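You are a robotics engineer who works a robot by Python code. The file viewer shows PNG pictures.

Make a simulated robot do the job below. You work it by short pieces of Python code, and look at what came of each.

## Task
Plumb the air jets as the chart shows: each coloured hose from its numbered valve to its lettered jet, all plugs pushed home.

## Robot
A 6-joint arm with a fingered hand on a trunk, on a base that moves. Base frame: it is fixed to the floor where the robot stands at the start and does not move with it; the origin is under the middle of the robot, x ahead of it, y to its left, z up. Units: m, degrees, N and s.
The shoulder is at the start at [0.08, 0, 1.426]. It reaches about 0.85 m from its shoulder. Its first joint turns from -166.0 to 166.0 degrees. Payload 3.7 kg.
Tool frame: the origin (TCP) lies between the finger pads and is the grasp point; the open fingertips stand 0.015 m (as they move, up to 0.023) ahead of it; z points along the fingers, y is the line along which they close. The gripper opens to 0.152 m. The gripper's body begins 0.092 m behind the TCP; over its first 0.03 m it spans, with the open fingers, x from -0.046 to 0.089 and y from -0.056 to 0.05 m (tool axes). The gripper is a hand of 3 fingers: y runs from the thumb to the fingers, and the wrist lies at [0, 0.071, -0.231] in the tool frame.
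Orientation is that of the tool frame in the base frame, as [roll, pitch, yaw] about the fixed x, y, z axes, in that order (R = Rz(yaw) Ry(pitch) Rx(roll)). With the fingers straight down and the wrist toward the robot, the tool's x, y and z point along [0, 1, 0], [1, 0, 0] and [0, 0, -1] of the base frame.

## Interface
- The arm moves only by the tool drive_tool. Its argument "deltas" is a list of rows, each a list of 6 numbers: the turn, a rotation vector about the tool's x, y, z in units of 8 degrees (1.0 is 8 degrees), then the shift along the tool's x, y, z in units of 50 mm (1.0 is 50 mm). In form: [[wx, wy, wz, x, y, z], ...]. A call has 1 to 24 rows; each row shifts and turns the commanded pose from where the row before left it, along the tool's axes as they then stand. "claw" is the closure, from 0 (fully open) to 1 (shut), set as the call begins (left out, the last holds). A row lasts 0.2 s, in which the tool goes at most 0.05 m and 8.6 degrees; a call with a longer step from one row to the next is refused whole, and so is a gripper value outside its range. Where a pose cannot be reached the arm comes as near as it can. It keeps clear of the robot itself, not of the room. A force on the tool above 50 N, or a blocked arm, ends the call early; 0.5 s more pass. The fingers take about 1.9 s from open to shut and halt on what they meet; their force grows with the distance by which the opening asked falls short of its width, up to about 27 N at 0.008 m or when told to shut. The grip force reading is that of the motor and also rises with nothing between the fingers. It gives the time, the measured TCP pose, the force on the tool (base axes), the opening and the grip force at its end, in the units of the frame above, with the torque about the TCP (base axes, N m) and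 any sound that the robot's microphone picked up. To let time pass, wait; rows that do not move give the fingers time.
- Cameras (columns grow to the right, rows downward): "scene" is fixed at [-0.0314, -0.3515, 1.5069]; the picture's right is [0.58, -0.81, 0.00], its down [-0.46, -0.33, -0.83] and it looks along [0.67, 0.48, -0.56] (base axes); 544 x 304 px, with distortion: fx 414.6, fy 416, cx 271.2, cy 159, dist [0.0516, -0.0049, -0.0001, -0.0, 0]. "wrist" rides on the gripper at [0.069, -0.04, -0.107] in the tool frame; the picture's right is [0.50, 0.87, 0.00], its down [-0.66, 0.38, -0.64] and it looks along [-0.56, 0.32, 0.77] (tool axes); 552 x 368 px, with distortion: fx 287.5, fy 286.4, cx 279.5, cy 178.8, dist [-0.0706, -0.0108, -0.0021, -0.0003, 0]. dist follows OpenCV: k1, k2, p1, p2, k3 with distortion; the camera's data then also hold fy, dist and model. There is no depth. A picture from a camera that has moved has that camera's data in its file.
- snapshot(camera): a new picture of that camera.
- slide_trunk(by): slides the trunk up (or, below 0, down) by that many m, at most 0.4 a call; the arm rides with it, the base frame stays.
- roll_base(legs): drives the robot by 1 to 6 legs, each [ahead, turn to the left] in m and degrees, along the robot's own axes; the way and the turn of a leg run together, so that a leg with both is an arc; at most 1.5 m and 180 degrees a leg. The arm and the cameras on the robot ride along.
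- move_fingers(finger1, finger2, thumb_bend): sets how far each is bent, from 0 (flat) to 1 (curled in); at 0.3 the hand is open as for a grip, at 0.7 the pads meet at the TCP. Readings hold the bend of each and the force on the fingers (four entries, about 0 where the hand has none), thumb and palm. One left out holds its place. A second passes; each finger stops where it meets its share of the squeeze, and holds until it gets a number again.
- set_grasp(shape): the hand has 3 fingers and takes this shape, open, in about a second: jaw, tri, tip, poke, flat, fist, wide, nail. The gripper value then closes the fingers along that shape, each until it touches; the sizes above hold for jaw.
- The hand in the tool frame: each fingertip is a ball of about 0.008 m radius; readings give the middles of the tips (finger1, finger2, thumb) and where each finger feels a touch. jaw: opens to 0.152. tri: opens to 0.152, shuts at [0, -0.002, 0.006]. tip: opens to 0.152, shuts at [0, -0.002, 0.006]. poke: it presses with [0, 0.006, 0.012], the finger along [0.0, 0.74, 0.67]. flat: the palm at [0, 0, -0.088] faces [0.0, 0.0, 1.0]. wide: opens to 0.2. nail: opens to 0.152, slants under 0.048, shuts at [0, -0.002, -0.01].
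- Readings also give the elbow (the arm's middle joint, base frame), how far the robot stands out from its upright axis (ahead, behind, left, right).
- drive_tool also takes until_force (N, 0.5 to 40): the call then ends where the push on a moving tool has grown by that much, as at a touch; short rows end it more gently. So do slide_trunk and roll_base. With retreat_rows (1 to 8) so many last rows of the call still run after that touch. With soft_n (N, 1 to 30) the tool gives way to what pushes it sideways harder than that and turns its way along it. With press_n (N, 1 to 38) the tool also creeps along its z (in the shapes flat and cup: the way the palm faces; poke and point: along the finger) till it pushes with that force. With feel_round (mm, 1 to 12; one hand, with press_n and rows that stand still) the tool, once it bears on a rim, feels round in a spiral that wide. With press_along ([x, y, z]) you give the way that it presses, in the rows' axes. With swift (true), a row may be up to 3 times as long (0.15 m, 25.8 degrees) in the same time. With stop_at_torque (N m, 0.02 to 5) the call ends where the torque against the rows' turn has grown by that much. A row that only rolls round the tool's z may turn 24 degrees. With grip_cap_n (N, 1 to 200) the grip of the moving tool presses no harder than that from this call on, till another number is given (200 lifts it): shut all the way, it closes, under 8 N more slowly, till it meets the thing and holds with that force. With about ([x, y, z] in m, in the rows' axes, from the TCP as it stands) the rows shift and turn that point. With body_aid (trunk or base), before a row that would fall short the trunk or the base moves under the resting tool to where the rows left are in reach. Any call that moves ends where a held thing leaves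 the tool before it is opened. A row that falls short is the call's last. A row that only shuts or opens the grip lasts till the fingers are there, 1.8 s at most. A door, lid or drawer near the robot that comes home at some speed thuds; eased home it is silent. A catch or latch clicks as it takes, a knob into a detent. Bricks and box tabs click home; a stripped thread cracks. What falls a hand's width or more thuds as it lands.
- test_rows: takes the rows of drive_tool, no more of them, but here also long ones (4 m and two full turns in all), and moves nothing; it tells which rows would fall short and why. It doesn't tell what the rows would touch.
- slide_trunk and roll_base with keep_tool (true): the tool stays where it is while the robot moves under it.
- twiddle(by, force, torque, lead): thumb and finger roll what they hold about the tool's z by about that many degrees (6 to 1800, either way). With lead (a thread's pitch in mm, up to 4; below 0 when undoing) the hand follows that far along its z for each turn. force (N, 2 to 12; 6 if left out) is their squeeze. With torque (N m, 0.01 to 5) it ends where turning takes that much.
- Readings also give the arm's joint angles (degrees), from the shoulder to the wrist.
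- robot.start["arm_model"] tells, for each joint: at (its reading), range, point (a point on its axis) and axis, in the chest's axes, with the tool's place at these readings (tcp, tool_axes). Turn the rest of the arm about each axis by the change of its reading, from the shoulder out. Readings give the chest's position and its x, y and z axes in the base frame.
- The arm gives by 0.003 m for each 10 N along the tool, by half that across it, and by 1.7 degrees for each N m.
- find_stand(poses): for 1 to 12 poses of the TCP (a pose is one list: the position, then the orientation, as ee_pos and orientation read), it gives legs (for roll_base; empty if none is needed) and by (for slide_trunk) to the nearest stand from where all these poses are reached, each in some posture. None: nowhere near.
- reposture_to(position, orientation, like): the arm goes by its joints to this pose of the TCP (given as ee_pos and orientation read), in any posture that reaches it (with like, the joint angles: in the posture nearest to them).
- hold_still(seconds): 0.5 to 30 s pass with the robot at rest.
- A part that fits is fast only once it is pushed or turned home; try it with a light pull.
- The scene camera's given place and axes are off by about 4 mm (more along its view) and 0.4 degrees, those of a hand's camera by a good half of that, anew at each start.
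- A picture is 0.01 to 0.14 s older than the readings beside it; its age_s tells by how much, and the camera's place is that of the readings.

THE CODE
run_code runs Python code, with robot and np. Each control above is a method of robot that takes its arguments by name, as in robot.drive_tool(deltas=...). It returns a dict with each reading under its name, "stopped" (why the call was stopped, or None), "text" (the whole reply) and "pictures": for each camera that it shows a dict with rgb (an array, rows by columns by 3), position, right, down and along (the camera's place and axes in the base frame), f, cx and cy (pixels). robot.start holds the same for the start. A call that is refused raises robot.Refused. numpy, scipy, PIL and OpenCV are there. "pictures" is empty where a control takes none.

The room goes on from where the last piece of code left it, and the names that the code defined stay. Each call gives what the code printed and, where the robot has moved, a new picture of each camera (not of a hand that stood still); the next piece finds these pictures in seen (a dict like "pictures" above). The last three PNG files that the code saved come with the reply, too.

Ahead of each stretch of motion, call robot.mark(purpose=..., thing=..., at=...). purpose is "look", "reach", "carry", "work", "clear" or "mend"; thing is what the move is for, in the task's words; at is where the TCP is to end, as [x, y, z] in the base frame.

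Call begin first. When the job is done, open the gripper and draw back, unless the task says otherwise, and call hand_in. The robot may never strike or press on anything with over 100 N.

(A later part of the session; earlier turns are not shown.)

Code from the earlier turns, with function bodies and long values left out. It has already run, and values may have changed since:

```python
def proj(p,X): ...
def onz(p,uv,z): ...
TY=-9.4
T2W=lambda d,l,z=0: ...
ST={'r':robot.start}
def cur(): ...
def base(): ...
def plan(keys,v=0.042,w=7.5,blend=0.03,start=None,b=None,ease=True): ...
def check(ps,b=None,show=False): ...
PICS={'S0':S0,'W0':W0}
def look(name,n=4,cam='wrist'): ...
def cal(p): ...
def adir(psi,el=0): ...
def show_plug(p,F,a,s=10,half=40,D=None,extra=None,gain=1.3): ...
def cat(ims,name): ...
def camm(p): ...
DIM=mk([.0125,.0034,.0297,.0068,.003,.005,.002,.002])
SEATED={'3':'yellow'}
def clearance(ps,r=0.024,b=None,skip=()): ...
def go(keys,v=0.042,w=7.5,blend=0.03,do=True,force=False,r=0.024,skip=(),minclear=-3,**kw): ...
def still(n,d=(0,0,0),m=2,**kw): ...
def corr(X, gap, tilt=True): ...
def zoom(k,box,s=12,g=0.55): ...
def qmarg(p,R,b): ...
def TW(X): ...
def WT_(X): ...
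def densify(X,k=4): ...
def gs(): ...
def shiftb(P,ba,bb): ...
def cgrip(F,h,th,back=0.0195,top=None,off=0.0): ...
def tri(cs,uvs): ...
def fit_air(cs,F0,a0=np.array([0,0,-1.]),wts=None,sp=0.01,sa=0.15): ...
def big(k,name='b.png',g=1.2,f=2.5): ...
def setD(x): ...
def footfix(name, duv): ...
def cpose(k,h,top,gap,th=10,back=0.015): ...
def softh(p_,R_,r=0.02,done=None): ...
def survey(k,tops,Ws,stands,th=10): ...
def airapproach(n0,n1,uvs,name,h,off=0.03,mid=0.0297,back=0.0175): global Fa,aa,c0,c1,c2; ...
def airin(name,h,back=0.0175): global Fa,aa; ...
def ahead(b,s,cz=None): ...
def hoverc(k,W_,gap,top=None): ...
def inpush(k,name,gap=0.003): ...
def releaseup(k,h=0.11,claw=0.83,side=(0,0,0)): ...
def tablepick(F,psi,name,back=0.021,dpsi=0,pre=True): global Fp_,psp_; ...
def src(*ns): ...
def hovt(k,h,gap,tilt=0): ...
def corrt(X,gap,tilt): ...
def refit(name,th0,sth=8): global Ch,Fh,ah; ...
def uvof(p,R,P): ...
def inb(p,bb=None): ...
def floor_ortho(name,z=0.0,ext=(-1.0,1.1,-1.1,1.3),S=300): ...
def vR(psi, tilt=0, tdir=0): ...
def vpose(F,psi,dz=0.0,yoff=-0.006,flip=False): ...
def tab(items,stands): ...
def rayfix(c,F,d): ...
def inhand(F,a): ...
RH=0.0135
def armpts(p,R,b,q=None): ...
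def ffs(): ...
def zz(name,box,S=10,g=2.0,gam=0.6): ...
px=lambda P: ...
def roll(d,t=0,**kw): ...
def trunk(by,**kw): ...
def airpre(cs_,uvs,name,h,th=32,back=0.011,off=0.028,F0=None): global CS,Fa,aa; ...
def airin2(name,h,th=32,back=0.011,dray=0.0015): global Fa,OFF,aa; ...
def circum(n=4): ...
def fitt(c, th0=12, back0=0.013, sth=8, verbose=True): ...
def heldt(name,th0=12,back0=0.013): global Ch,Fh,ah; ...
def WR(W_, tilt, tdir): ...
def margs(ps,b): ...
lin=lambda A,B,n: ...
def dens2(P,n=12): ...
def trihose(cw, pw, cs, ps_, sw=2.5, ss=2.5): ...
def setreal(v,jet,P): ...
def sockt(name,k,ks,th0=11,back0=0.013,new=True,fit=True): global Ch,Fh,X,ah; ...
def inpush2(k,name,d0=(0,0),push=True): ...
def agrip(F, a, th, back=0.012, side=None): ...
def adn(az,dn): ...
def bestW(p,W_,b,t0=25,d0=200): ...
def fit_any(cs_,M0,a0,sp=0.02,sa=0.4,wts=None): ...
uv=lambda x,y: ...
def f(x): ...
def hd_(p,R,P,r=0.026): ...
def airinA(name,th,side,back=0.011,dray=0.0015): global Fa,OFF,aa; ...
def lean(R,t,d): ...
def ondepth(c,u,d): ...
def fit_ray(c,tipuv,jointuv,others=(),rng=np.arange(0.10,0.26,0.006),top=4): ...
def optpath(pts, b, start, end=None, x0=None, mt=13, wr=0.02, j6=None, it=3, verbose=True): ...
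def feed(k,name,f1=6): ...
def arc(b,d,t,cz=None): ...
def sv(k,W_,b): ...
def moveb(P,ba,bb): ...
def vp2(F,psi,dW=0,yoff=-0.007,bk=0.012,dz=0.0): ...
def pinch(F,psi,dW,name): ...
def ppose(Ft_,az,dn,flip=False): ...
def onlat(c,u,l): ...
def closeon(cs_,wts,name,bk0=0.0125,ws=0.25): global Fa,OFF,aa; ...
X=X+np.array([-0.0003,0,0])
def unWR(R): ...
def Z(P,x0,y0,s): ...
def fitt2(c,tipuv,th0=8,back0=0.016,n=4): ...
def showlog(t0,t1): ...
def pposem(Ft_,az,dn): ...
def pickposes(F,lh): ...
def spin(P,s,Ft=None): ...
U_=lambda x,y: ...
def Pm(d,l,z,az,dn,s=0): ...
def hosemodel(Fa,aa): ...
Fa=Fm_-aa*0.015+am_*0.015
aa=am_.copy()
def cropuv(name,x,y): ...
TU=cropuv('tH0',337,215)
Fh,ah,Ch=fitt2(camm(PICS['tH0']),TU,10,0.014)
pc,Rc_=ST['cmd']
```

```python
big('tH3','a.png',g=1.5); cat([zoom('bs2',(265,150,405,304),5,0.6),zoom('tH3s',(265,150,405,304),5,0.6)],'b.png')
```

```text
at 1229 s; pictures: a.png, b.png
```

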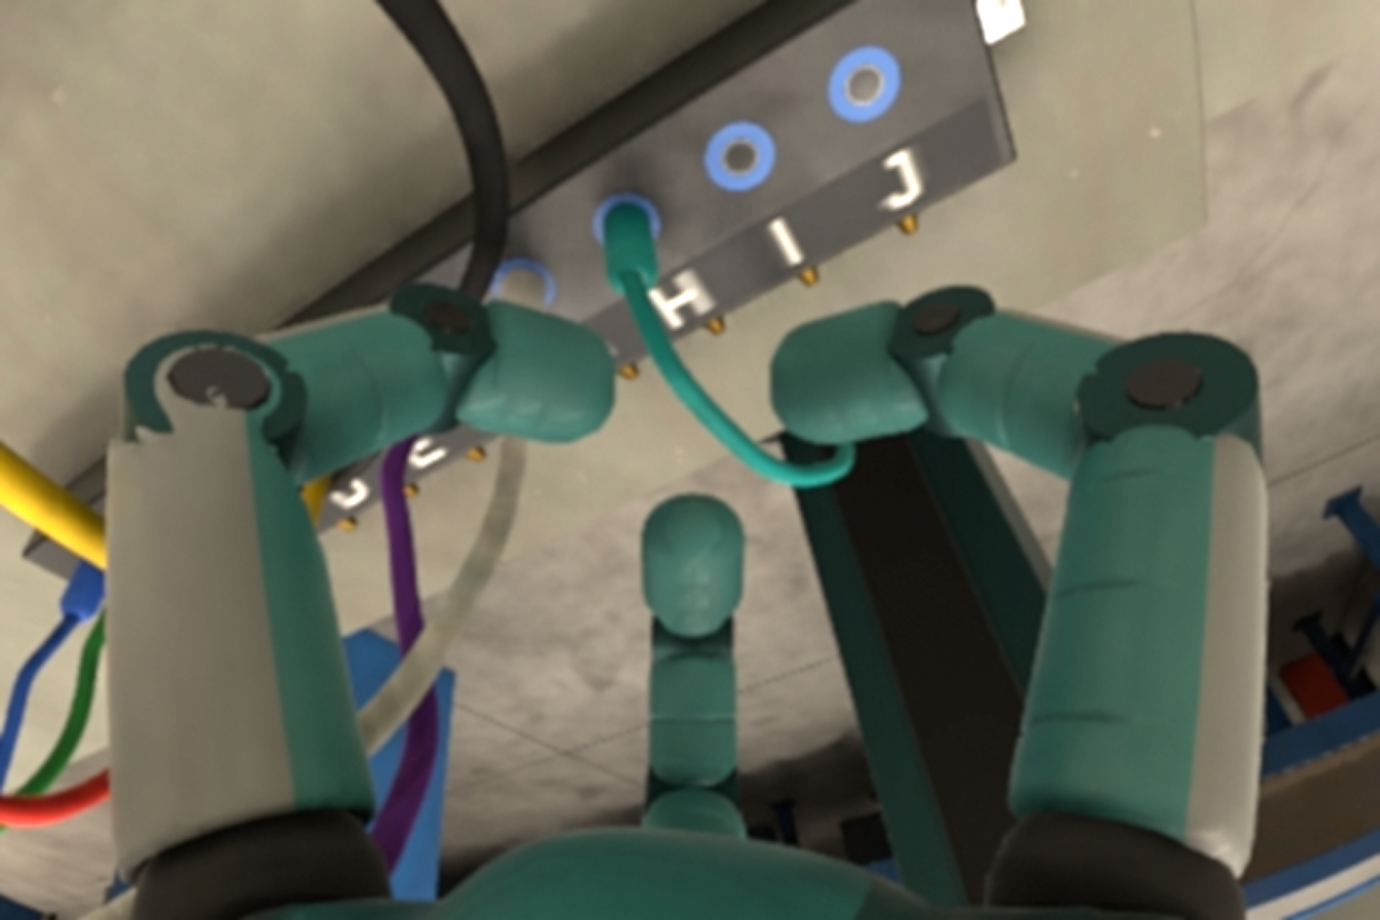

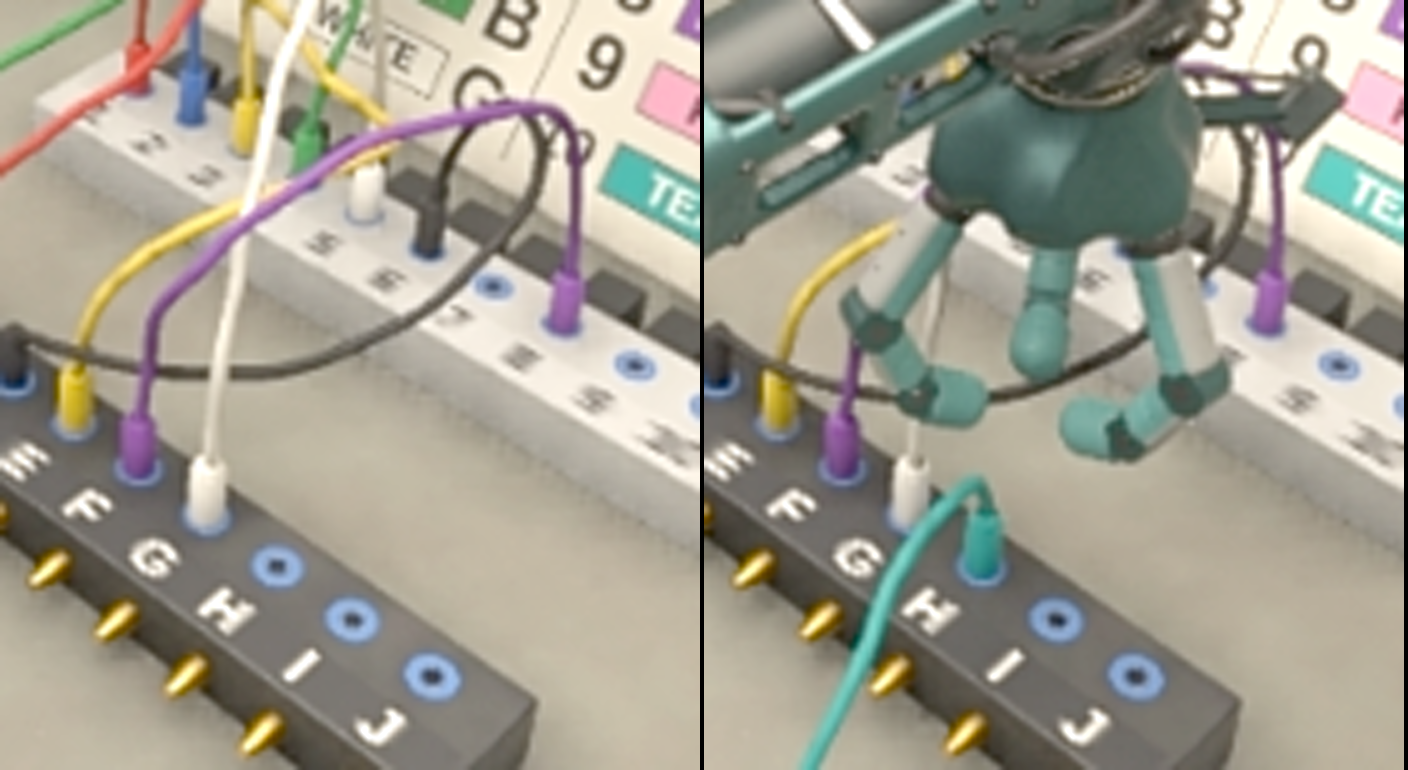

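```python
cw=camm(PICS['tH3']); cs=cal(PICS['tH3s'])
pw=[(632,280),(660,350),(705,415),(760,465),(810,480),(845,462)]
psn=Z([(283,505),(272,482),(240,505),(195,570),(165,650),(110,765)],265,150,5)
TL=trihose(cw,pw,cs,psn); print(np.round(TL[::3],3))
for z in (0.88,0.89,0.90,0.91): print(z,np.round(WT_(onz(cs,np.array([286.5,302.5]),z)),3))
```

```text
[[ 0.497 -0.019  0.908]
 [ 0.492 -0.019  0.918]
 [ 0.488 -0.02   0.927]
 [ 0.48  -0.021  0.932]
 [ 0.467 -0.02   0.932]
 [ 0.462 -0.024  0.939]
 [ 0.457 -0.028  0.946]
 [ 0.439 -0.029  0.937]
 [ 0.426 -0.032  0.931]
 [ 0.413 -0.035  0.92 ]
 [ 0.395 -0.039  0.905]]
0.88 [ 0.38  -0.037  0.88 ]
0.89 [ 0.375 -0.042  0.89 ]
0.9 [ 0.369 -0.047  0.9  ]
0.91 [ 0.364 -0.052  0.91 ]
at 1229 s; pictures: none, as the robot has not moved
```

```python
def second_pre(l,bk=0.065,h=150):
    F0=T2W(0.318,l,0.585); g=cgrip(F0,h,30,0.012); return F0,(g[0]+adir(h+TY)*bk+[0,0,0.215],g[1])
F0,pre=second_pre(-0.055); b0=base(); print(np.round(WT_(pre[0]),3),qmarg(*pre,b0))
ks=optpath([(0.42,-0.05,0.985),(0.32,-0.03,0.96),(0.27,-0.02,0.88)],b0,ST['cmd'],pre,x0=[(-130,-3,3),(-80,-15,10),(-45,-22,14)],j6=1)
HM=TW(densify(np.array([[0.497,-0.019,0.908],[0.47,-0.021,0.938],[0.426,-0.032,0.93],[0.38,-0.045,0.885],[0.35,-0.05,0.84],[0.33,-0.053,0.76],[0.318,-0.055,0.6]]),5))
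ps=go(ks,do=False,r=0.026); print([hd_(p,R,HM)[0] for p,R in ps]); print(min(round(qmarg(p,R,b0)[0]) for p,R in ps))
```

```text
[ 0.264 -0.024  0.809] (np.float64(2.986398573328369), array([ 26.4627, -14.5362,  92.5877,   3.1057, -87.5578,  17.8588]))
[[-129.0, 1.0, 9.0], [-105.0, -5.0, 22.0], [-84.0, 4.0, 31.0]]
rows 19 margin 13 maxstep 10 minJ6 78 end [ 26. -15.  93.   3. -88.  18.] | every row is in reach | {'table': (35, 'f1')}
[34, 35, 37, 44, 48, 53, 70, 82, 76, 65, 57, 51, 51, 52, 52, 54, 57, 61, 65, 67]
3
at 1229 s; pictures: scene, wrist
```

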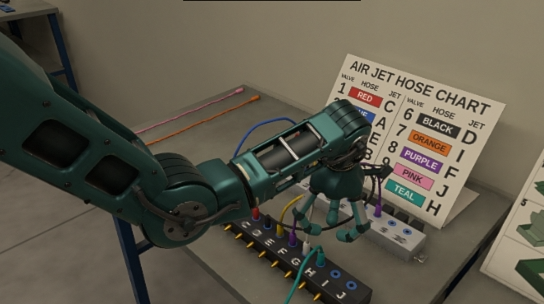

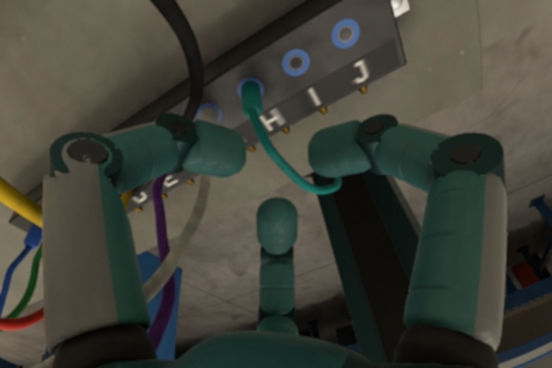

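```python
ks=[(T2W(0.425,-0.07,0.985),WR(-138,8,70)),(T2W(0.32,-0.035,0.96),WR(-100,22,105)),(T2W(0.272,-0.022,0.88),WR(-62,29,125)),pre]
robot.mark(purpose='reach',thing='teal hose free plug',at=[float(x) for x in cgrip(F0,150,30,0.012)[0]])
go(ks,r=0.026,claw=0.78); c0=camm(look('tq0',8)); trunk(-0.215); c1=camm(look('tq1',8)); big('tq0','a.png'); big('tq1','b.png')
```

```text
rows 18 margin 11 maxstep 12 minJ6 78 end [ 26. -15.  93.   3. -88.  18.] | every row is in reach | {'table': (40, 'f1')}
t 1233.2 pos [0.2565, -0.0665, 0.8073] ori [149.9, -0.3, 50.8] F [0.4, -0.3, 0.1] ff [0.0, 0.0, 0.0, 0.0] chz 1.4714 stop  []
t 1236.3 pos [0.2565, -0.0666, 0.5936] ori [149.9, -0.3, 50.7] F [-0.9, 0.1, 0.3] ff [0.0, 0.0, 0.0, 0.0] chz 1.2558 stop  []
at 1236 s; pictures: scene, wrist, a.png, b.png
```

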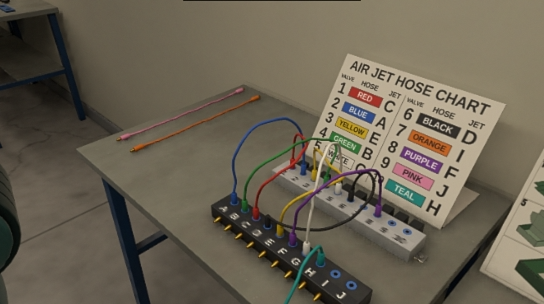

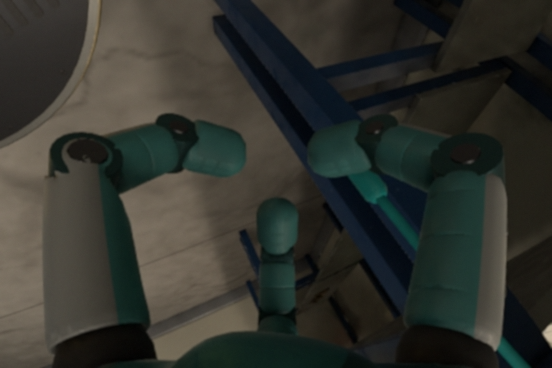

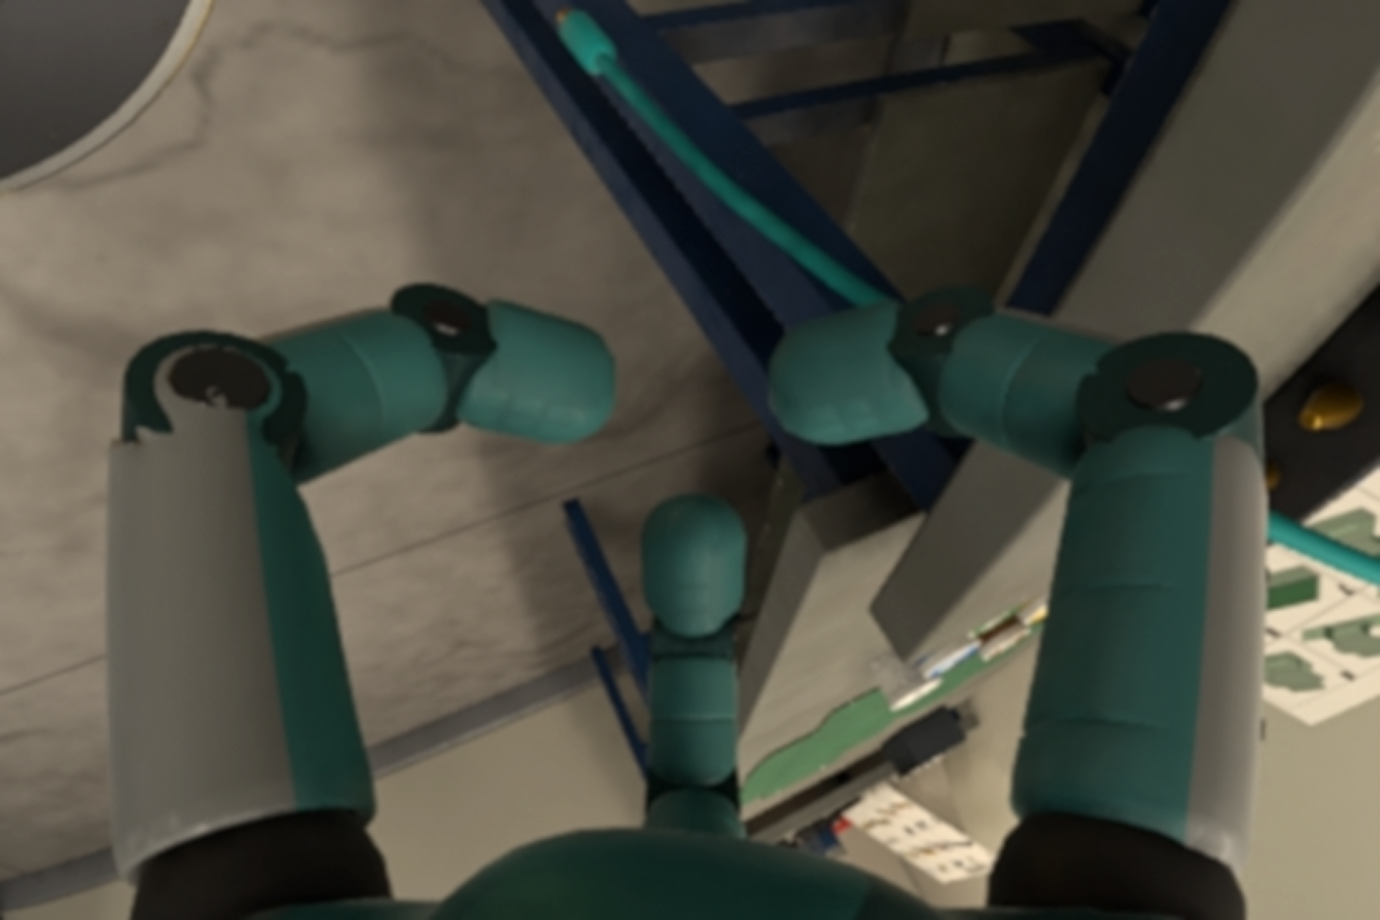

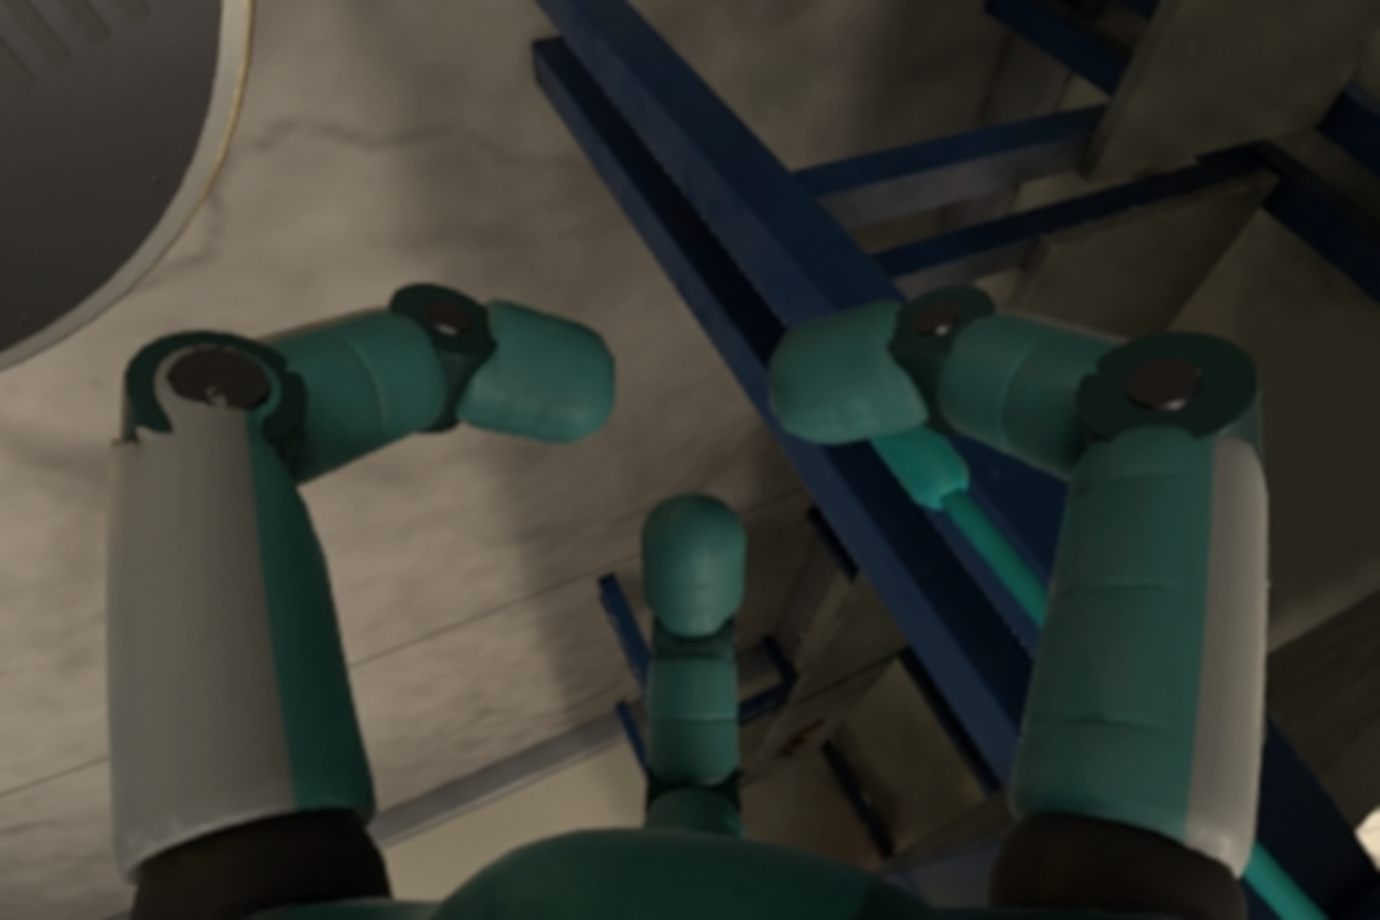

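```python
M=tri([c0,c1],[uv(602,60),uv(947,492)]); Ft_,at_=fit_air([c0,c1],M-[0,0,DIM['L']],sp=0.006); print(np.round(WT_(M),3),np.round((Ft_-at_*DIM['L']-M)*1e3,1))
if np.linalg.norm(Ft_-at_*DIM['L']-M)<0.008:
    airpre([c0,c1],[uv(602,60),uv(947,492)],'tq2',150,th=30,back=0.014)
else:
    cat([show_plug(c,Ft_,at_,s=5,half=45,gain=1.7) for c in (c0,c1)],'a.png')
```

```text
F [ 0.3202 -0.0525  0.5877] axis [ 0.07 -0.05 -1.  ] sc [np.float64(1.66), np.float64(1.03)]
[ 0.319 -0.05   0.618] [-0.9 -0.4  0.3]
tri [ 0.3188 -0.0505  0.618 ] [array([ 0., -0.]), array([-0.1,  0.1])]
F [ 0.3202 -0.0525  0.5877] axis [ 0.07 -0.05 -1.  ] sc [np.float64(1.66), np.float64(1.03)]
14 {'table': (18, 'wrist')}
rows 2 margin 25 maxstep 4 minJ6 87 end [ 28.  -9.  89.   3. -90.  16.] | every row is in reach | {}
t 1237.0 pos [0.2863, -0.0893, 0.5972] ori [150.1, 0.2, 50.6] F [0.2, 0.5, 0.3] ff [0.0, 0.1, 0.1, 0.0] chz 1.2558 stop  []
F [ 0.3191 -0.0535  0.5848] axis [-0.08  0.14 -0.99] sc [np.float64(1.97)]
F [ 0.3186 -0.052   0.5857] axis [-0.08  0.09 -0.99] sc [np.float64(1.63), np.float64(1.04), np.float64(1.92)]
at 1237 s; pictures: scene, wrist, a.png
```

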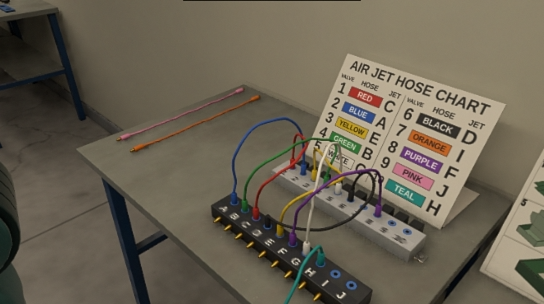

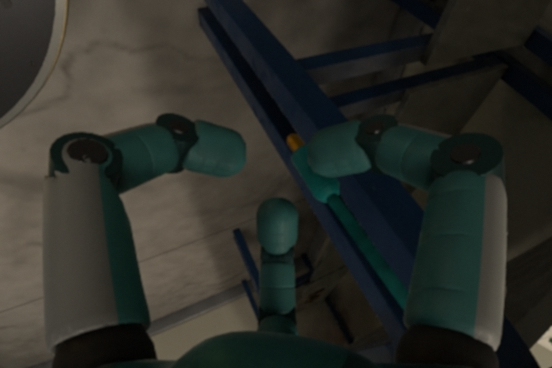

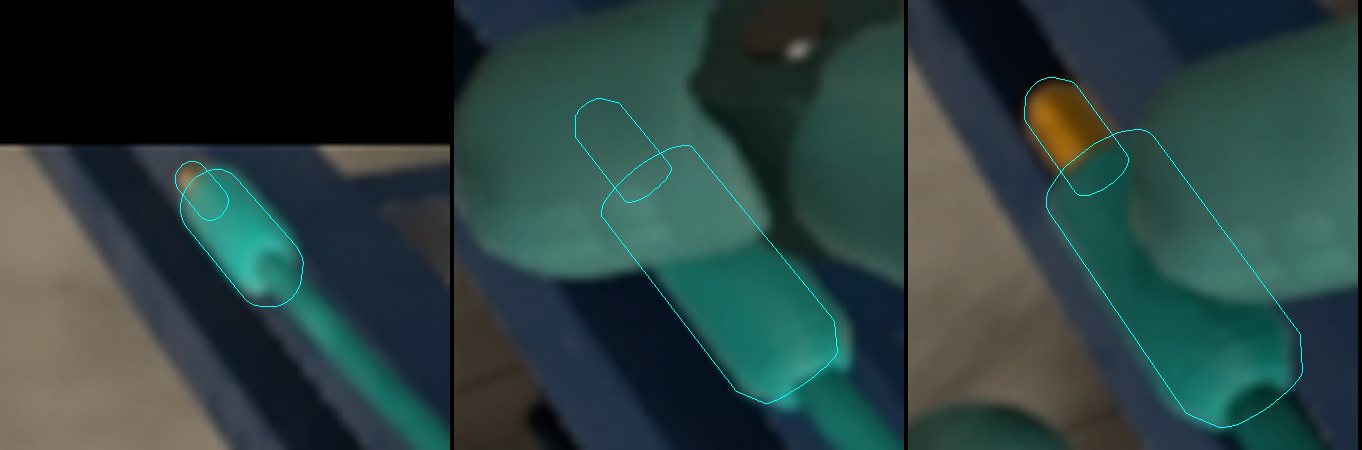

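```python
Fm_,am_=Fa.copy(),aa.copy()
airin2('tq3',150,th=32,back=0.014,dray=0)
```

```text
rows 4 margin 26 maxstep 1 minJ6 87 end [ 30.  -6.  85.   2. -87.  15.] | every row is in reach | {'table': (26, 'wrist')}
t 1238.3 pos [0.3073, -0.1036, 0.5958] ori [148.2, 0.1, 50.6] F [0.3, -0.2, -0.7] ff [0.0, 0.0, 0.0, 0.0] chz 1.2558 stop  []
F [ 0.3192 -0.0516  0.5873] axis [-0.02  0.01 -1.  ] sc [np.float64(2.03)]
back 11.6 off [-0.   1.5  1. ] [ 0.   -0.55  0.84]
to move [ 1.6 -1.   2.3]
at 1238 s; pictures: scene, wrist, a.png
```

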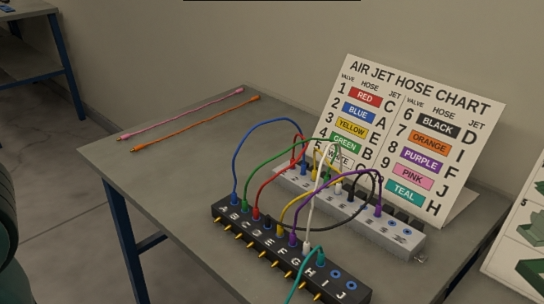

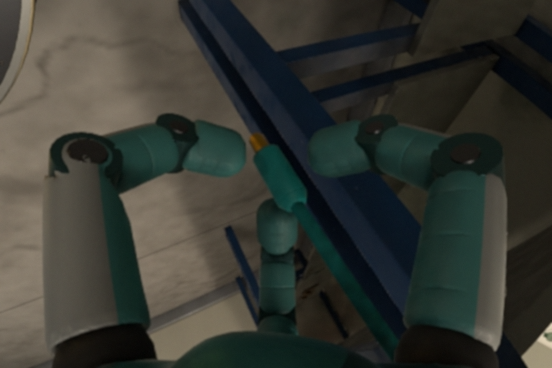

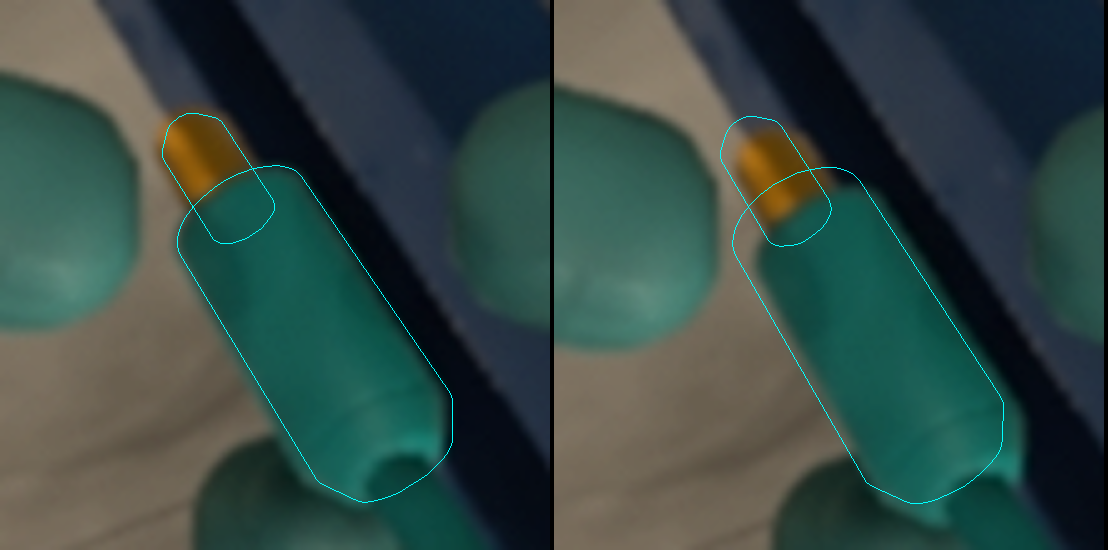

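```python
c3=camm(PICS['tq3']); closeon([c0,c1,CS[-1],c3],[0.4,0.3,0.6,1],'tq4',bk0=0.015,ws=0.5)
```

```text
F [ 0.32   -0.054   0.5854] az -177 dn 89 sc [np.float64(1.51), np.float64(1.03), np.float64(1.86), np.float64(2.0)]
back 12.6 off [-0.8  2.2  1.4] [-0.01 -0.54  0.84]
move [ 1.9 -2.   2.4]
t 1239.8 pos [0.3077, -0.1065, 0.598] ori [148.3, 0.1, 50.6] F [-0.6, -0.2, -0.1] ff [8.3, 8.3, 5.3, 0.1] chz 1.2558 stop  ['mean force: [0.17, 0.01, 0.22]']
[8.3, 8.3, 5.3] [[11.4, 5.6, -10.9], [-11.4, 5.9, -9.1], [0.1, -14.0, -10.5]] [[6.1, 4.4, -10.6], [-5.8, 3.8, -9.9], [0.7, -8.3, -5.3]]
centre [ 0.4 -0.7 -8.6] back 14.9 theta 9.5 ntilt -2.3 off -0.1 0.6 sc 1.54 tip [-1.  -5.4 23.4]
at 1240 s; pictures: scene, wrist, a.png
```

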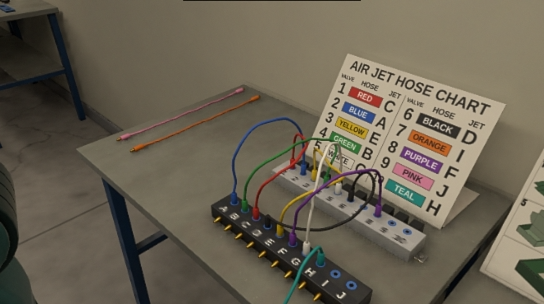

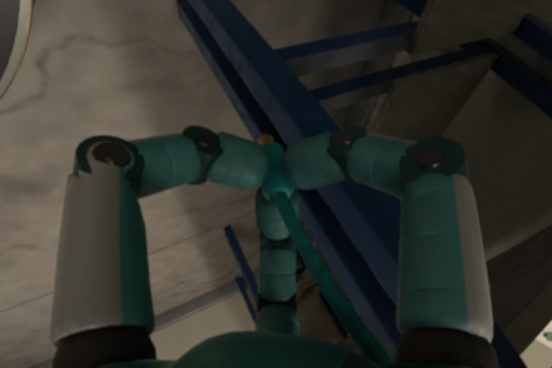

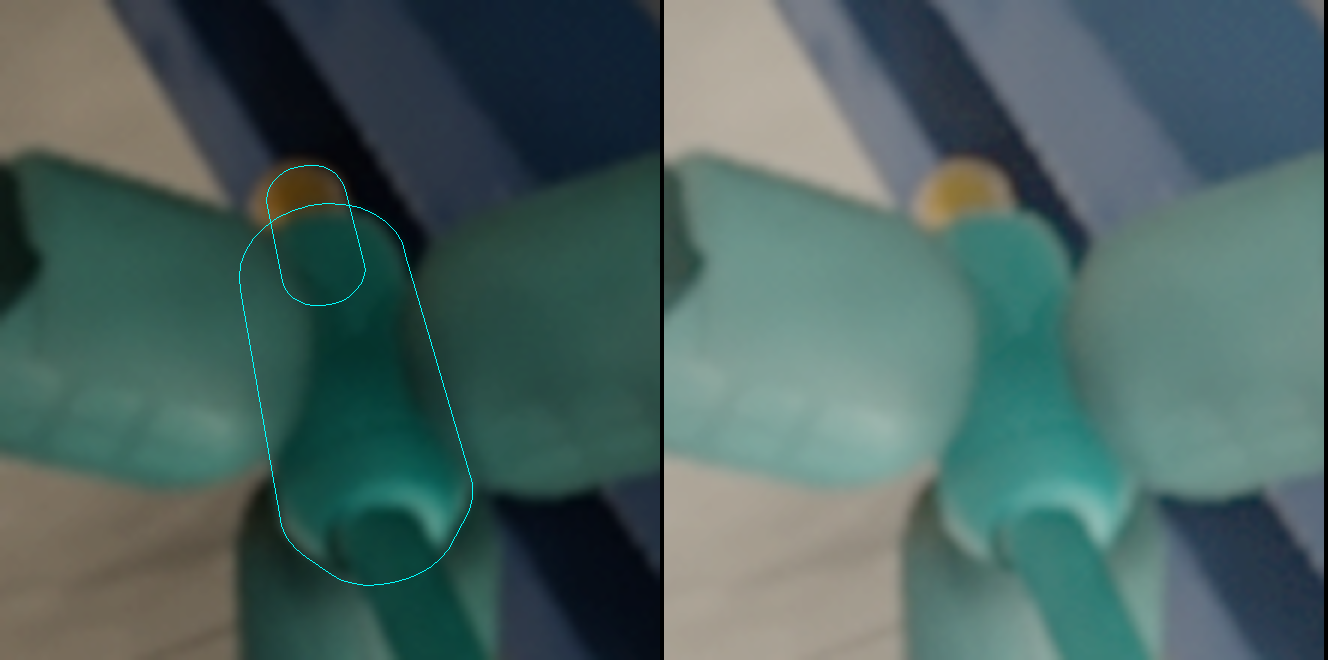

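```python
b0=base(); bU=(*b0[:3],1.474); dzT=1.474-b0[3]; bV2=ahead(bU,0.252); print(np.round(WT_([bV2[0],bV2[1],0]),3),round(np.hypot(*(WT_([bV2[0],bV2[1],0])[:2]-[0.40,-0.17])),3))
k1=(T2W(0.285,-0.065,0.65),WR(-20,30,160)); go([k1],do=False,r=RH); print(qmarg(*k1,b0)[0],clearance([(k1[0]+[0,0,z],k1[1]) for z in np.arange(0,0.23,0.02)],RH,bU))
st=(k1[0]+[0,0,dzT],k1[1])
ks=optpath([(0.305,-0.13,0.965),(0.355,-0.195,1.05)],bU,st,None,x0=[(45,-34,-8),(100,-26,-2)])
ps=plan(ks,start=st,b=bU); print(check(ps,bU),clearance(ps,RH,bU),min(round(qmarg(p,R,bU)[0]) for p,R in ps))
st2=shiftb(ks[-1],bU,bV2); print(np.round(WT_(st2[0]),3))
ph,Rh_=hoverc('10',130,0.02); print(qmarg(ph,Rh_,bV2))
ks2=optpath([(0.67,-0.115,0.99)],bV2,st2,(ph,Rh_),x0=[(120,-5,-5)])
ps=plan(ks2,start=st2,b=bV2); print(check(ps,bV2),clearance(ps,RH,bV2))
```

```text
[0.19  0.086 0.   ] 0.331
rows 2 margin 14 maxstep 9 minJ6 88 end [  38.  -12.  103.   -1. -101.   -3.] | every row is in reach | {}
7.535839545215106 {'table': (30, 'f1')}
[[40.0, -31.0, -10.0], [70.0, -27.0, -10.0]]
rows 13 margin 11 maxstep 10 minJ6 100 end [  56.   10.  117.  -13. -100. -109.] {} 8
[ 0.599 -0.131  1.05 ]
(np.float64(22.782268885921525), array([  36.7026,   26.8685,   64.8931,  -17.0432,  -66.0996, -149.2177]))
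[[107.0, -7.0, -10.0]]
rows 11 margin 17 maxstep 8 minJ6 66 end [  37.   27.   65.  -17.  -66. -149.] {}
at 1240 s; pictures: scene, wrist
```

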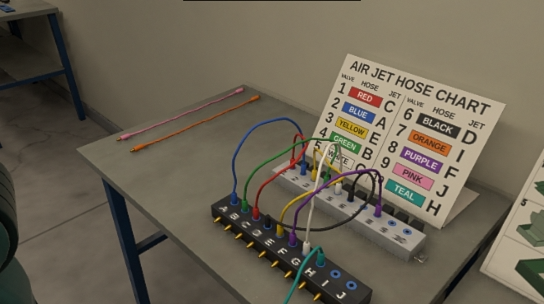

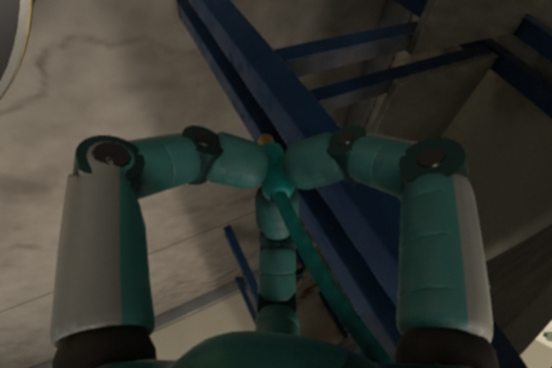

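```python
robot.mark(purpose='carry',thing='teal hose plug to valve 10',at=[float(x) for x in ph])
go([k1],r=RH,claw=1.0,grip_cap_n=14); trunk(1.474-base()[3])
go([ks[0],(T2W(0.355,-0.195,1.05),WR(95,27,190))],r=RH); gs()
```

```text
rows 2 margin 14 maxstep 9 minJ6 88 end [  38.  -12.  103.   -1. -101.   -3.] | every row is in reach | {}
t 1240.7 pos [0.27, -0.1102, 0.6488] ori [150.3, 0.2, 60.6] F [0.4, 0.7, -0.6] ff [11.6, 11.6, 8.2, 0.0] chz 1.2558 stop  []
t 1243.8 pos [0.2709, -0.112, 0.8665] ori [150.2, 0.3, 60.3] F [0.3, -0.1, 0.1] ff [11.5, 11.7, 8.3, 0.0] chz 1.4728 stop  []
rows 17 margin 11 maxstep 10 minJ6 82 end [  55.    4.  122.  -11.  -82. -128.] | every row is in reach | {}
t 1247.7 pos [0.32, -0.2497, 1.0511] ori [177.5, 27.1, 175.2] F [-0.2, 0.6, -0.2] ff [12.0, 11.3, 8.5, 0.0] chz 1.4728 stop  []
[12.0, 11.3, 8.5] [[9.7, 5.9, -10.3], [-10.1, 6.4, -11.4], [0.6, -13.4, -11.2]] [[5.9, 4.2, -10.4], [-6.5, 2.6, -10.2], [0.9, -7.7, -7.7]]
at 1248 s; pictures: scene, wrist
```

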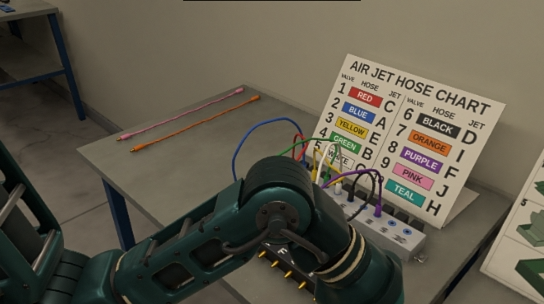

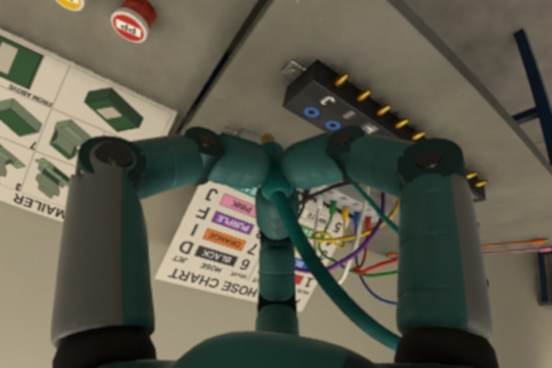

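```python
roll(0.252); b0=base(); print(np.round(WT_([*b0[:2],0]),3),b0[2]-TY)
c=camm(look('tv0',6)); Fh,ah,Ch=fitt(c,9,0.015); ph,Rh_=hoverc('10',130,0.02)
go([(T2W(0.67,-0.115,0.99),WR(115,11,250)),(ph,Rh_)],r=RH,v=0.03); gs(); sockt('tv1','10',['10'],8,0.015)
```

```text
t 1250.1 pos [0.5725, -0.2259, 1.05] ori [177.1, 27.1, 175.0] F [0.0, -0.6, -0.1] ff [12.6, 12.1, 10.5, 0.1] chz 1.4731 stop  []
[0.192 0.088 0.   ] 14.701808763719512
centre [ 0.6 -0.7 -9.4] back 14.9 theta 7.5 ntilt -2.7 off -0.3 0.4 sc 1.54 tip [-1.3 -4.7 23.6]
rows 8 margin 23 maxstep 9 minJ6 66 end [  36.   25.   68.  -19.  -66. -149.] | every row is in reach | {'plugs': (40, 'f2')}
t 1252.2 pos [0.6719, -0.2035, 0.9206] ori [172.5, -2.9, -149.7] F [0.1, -0.5, -0.3] ff [12.5, 12.1, 10.5, 0.1] chz 1.4731 stop  []
[12.5, 12.1, 10.5] [[9.7, 5.9, -10.3], [-10.5, 6.1, -11.3], [0.6, -13.4, -11.2]] [[4.8, 2.9, -10.1], [-5.2, 2.9, -9.5], [-0.2, -8.4, -7.8]]
centre [ 0.4 -0.9 -9.4] back 15.4 theta 6.1 ntilt -3.4 off -0.2 0.1 sc 1.51 tip [-1.8 -4.4 24.1]
row [ 0.2  2.4 -0.1] 0.57
tip rel [ 0.2 -1.6 20.7] tilt 1.5
at 1252 s; pictures: scene, wrist, a.png
```

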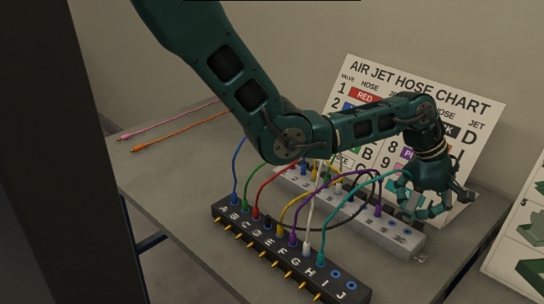

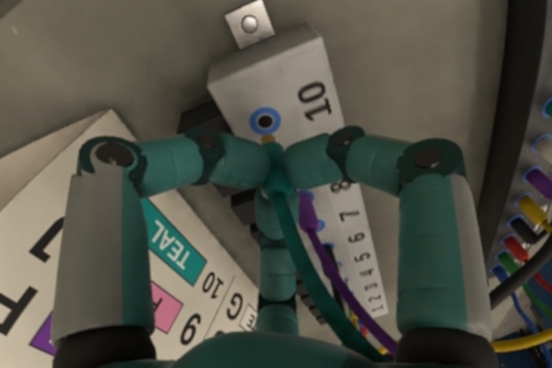

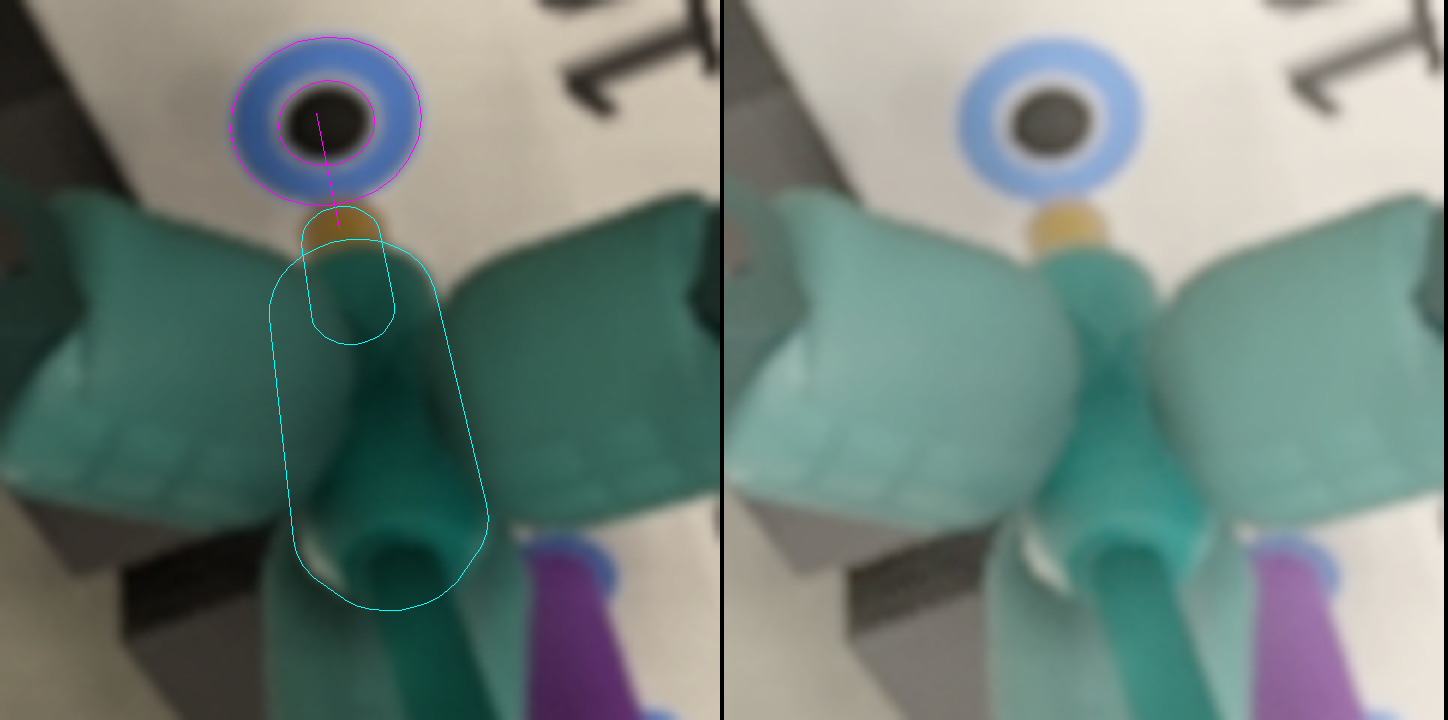

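```python
go([corr(X,0.003)],v=0.008,w=4,r=RH); gs(); sockt('tv2','10',['10'],fit=False)
```

```text
rows 4 margin 24 maxstep 1 minJ6 62 end [  35.   25.   65.  -21.  -62. -146.] | every row is in reach | {'valves': (26, 'th'), 'plugs': (27, 'f2')}
t 1253.6 pos [0.6711, -0.2015, 0.9032] ori [174.0, -3.2, -149.7] F [0.5, 0.0, -0.1] ff [12.5, 12.1, 10.5, 0.0] chz 1.4731 stop  []
[12.5, 12.1, 10.5] [[9.7, 5.9, -10.3], [-10.5, 6.1, -11.3], [0.6, -13.4, -11.2]] [[5.5, 3.0, -11.0], [-5.9, 2.0, -8.8], [-0.2, -8.0, -7.6]]
row [ 0.7  2.9 -0.1] 0.39
tip rel [-0.8 -0.6  3.3] tilt 0.3
at 1254 s; pictures: scene, wrist, a.png
```

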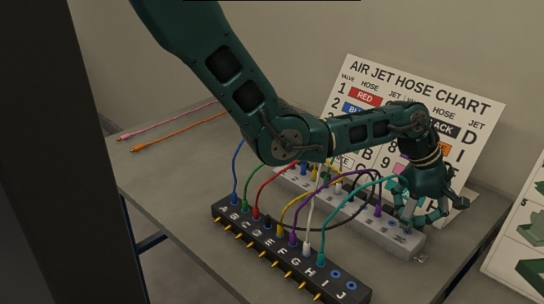

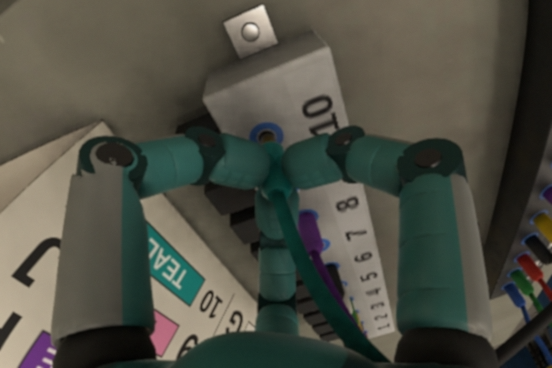

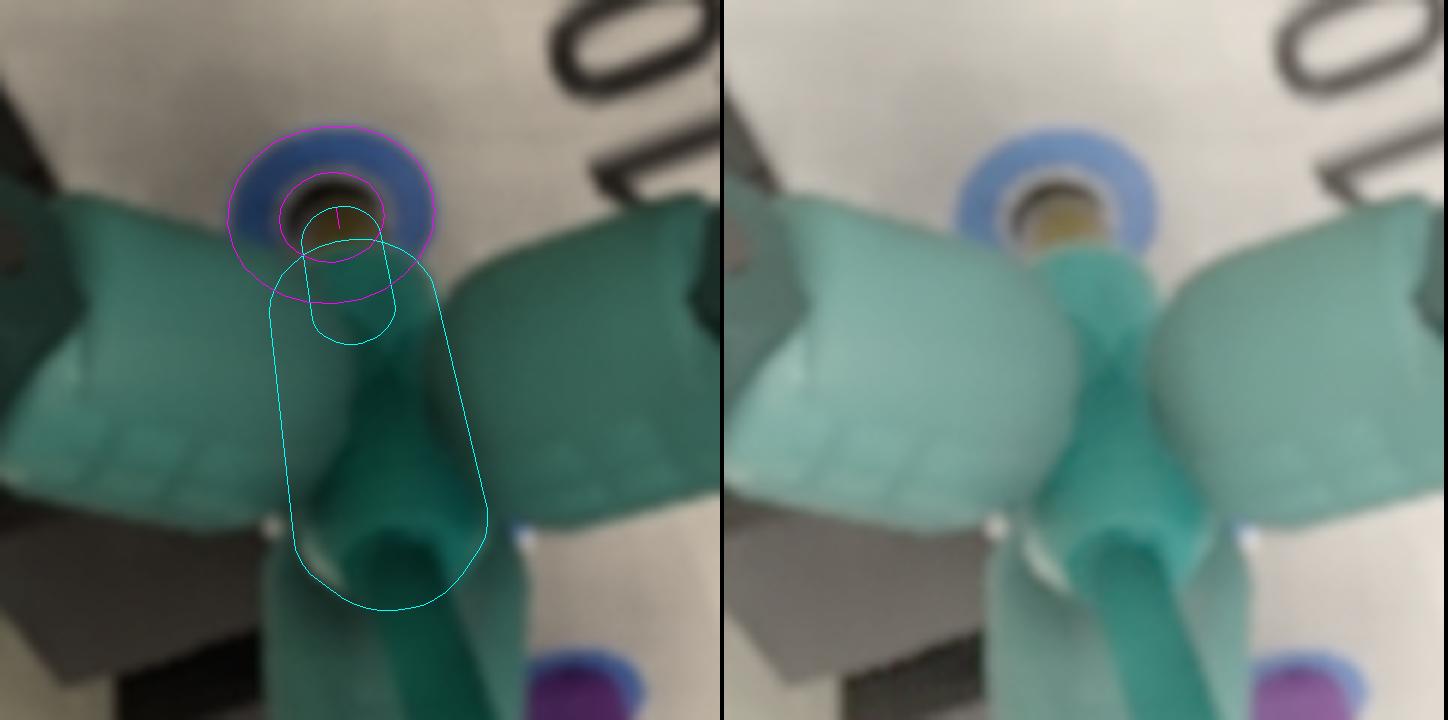

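```python
robot.mark(purpose='work',thing='push teal plug home in valve 10',at=[float(x) for x in cur()[0]-[0,0,0.017]])
sn=inpush2('10','tv3',(0.0008,0.0008))
```

```text
t 1255.7 pos [0.6722, -0.2008, 0.8929] ori [173.9, -3.2, -149.7] F [0.6, 0.0, -2.2] ff [12.1, 12.1, 10.5, 0.1] chz 1.473 stop stopped in row 7: the force on the tool changed by as much a []
tip depth -7.0
t 1257.6 pos [0.673, -0.2016, 0.8858] ori [174.2, -2.9, -149.8] F [-4.1, 2.2, 13.6] ff [26.5, 26.2, 24.3, 0.0] chz 1.4729 stop  ['heard: snap']
[26.5, 26.2, 24.3] [[9.7, 5.9, -11.8], [-11.2, 6.2, -11.4], [0.6, -13.4, -11.2]] [[4.9, 2.9, -6.6], [-6.1, 2.1, -5.8], [-0.1, -8.0, -6.8]]
True
tip rel [  1.2  -0.8 -14.1] tilt 0.6
at 1258 s; pictures: scene, wrist, a.png
```

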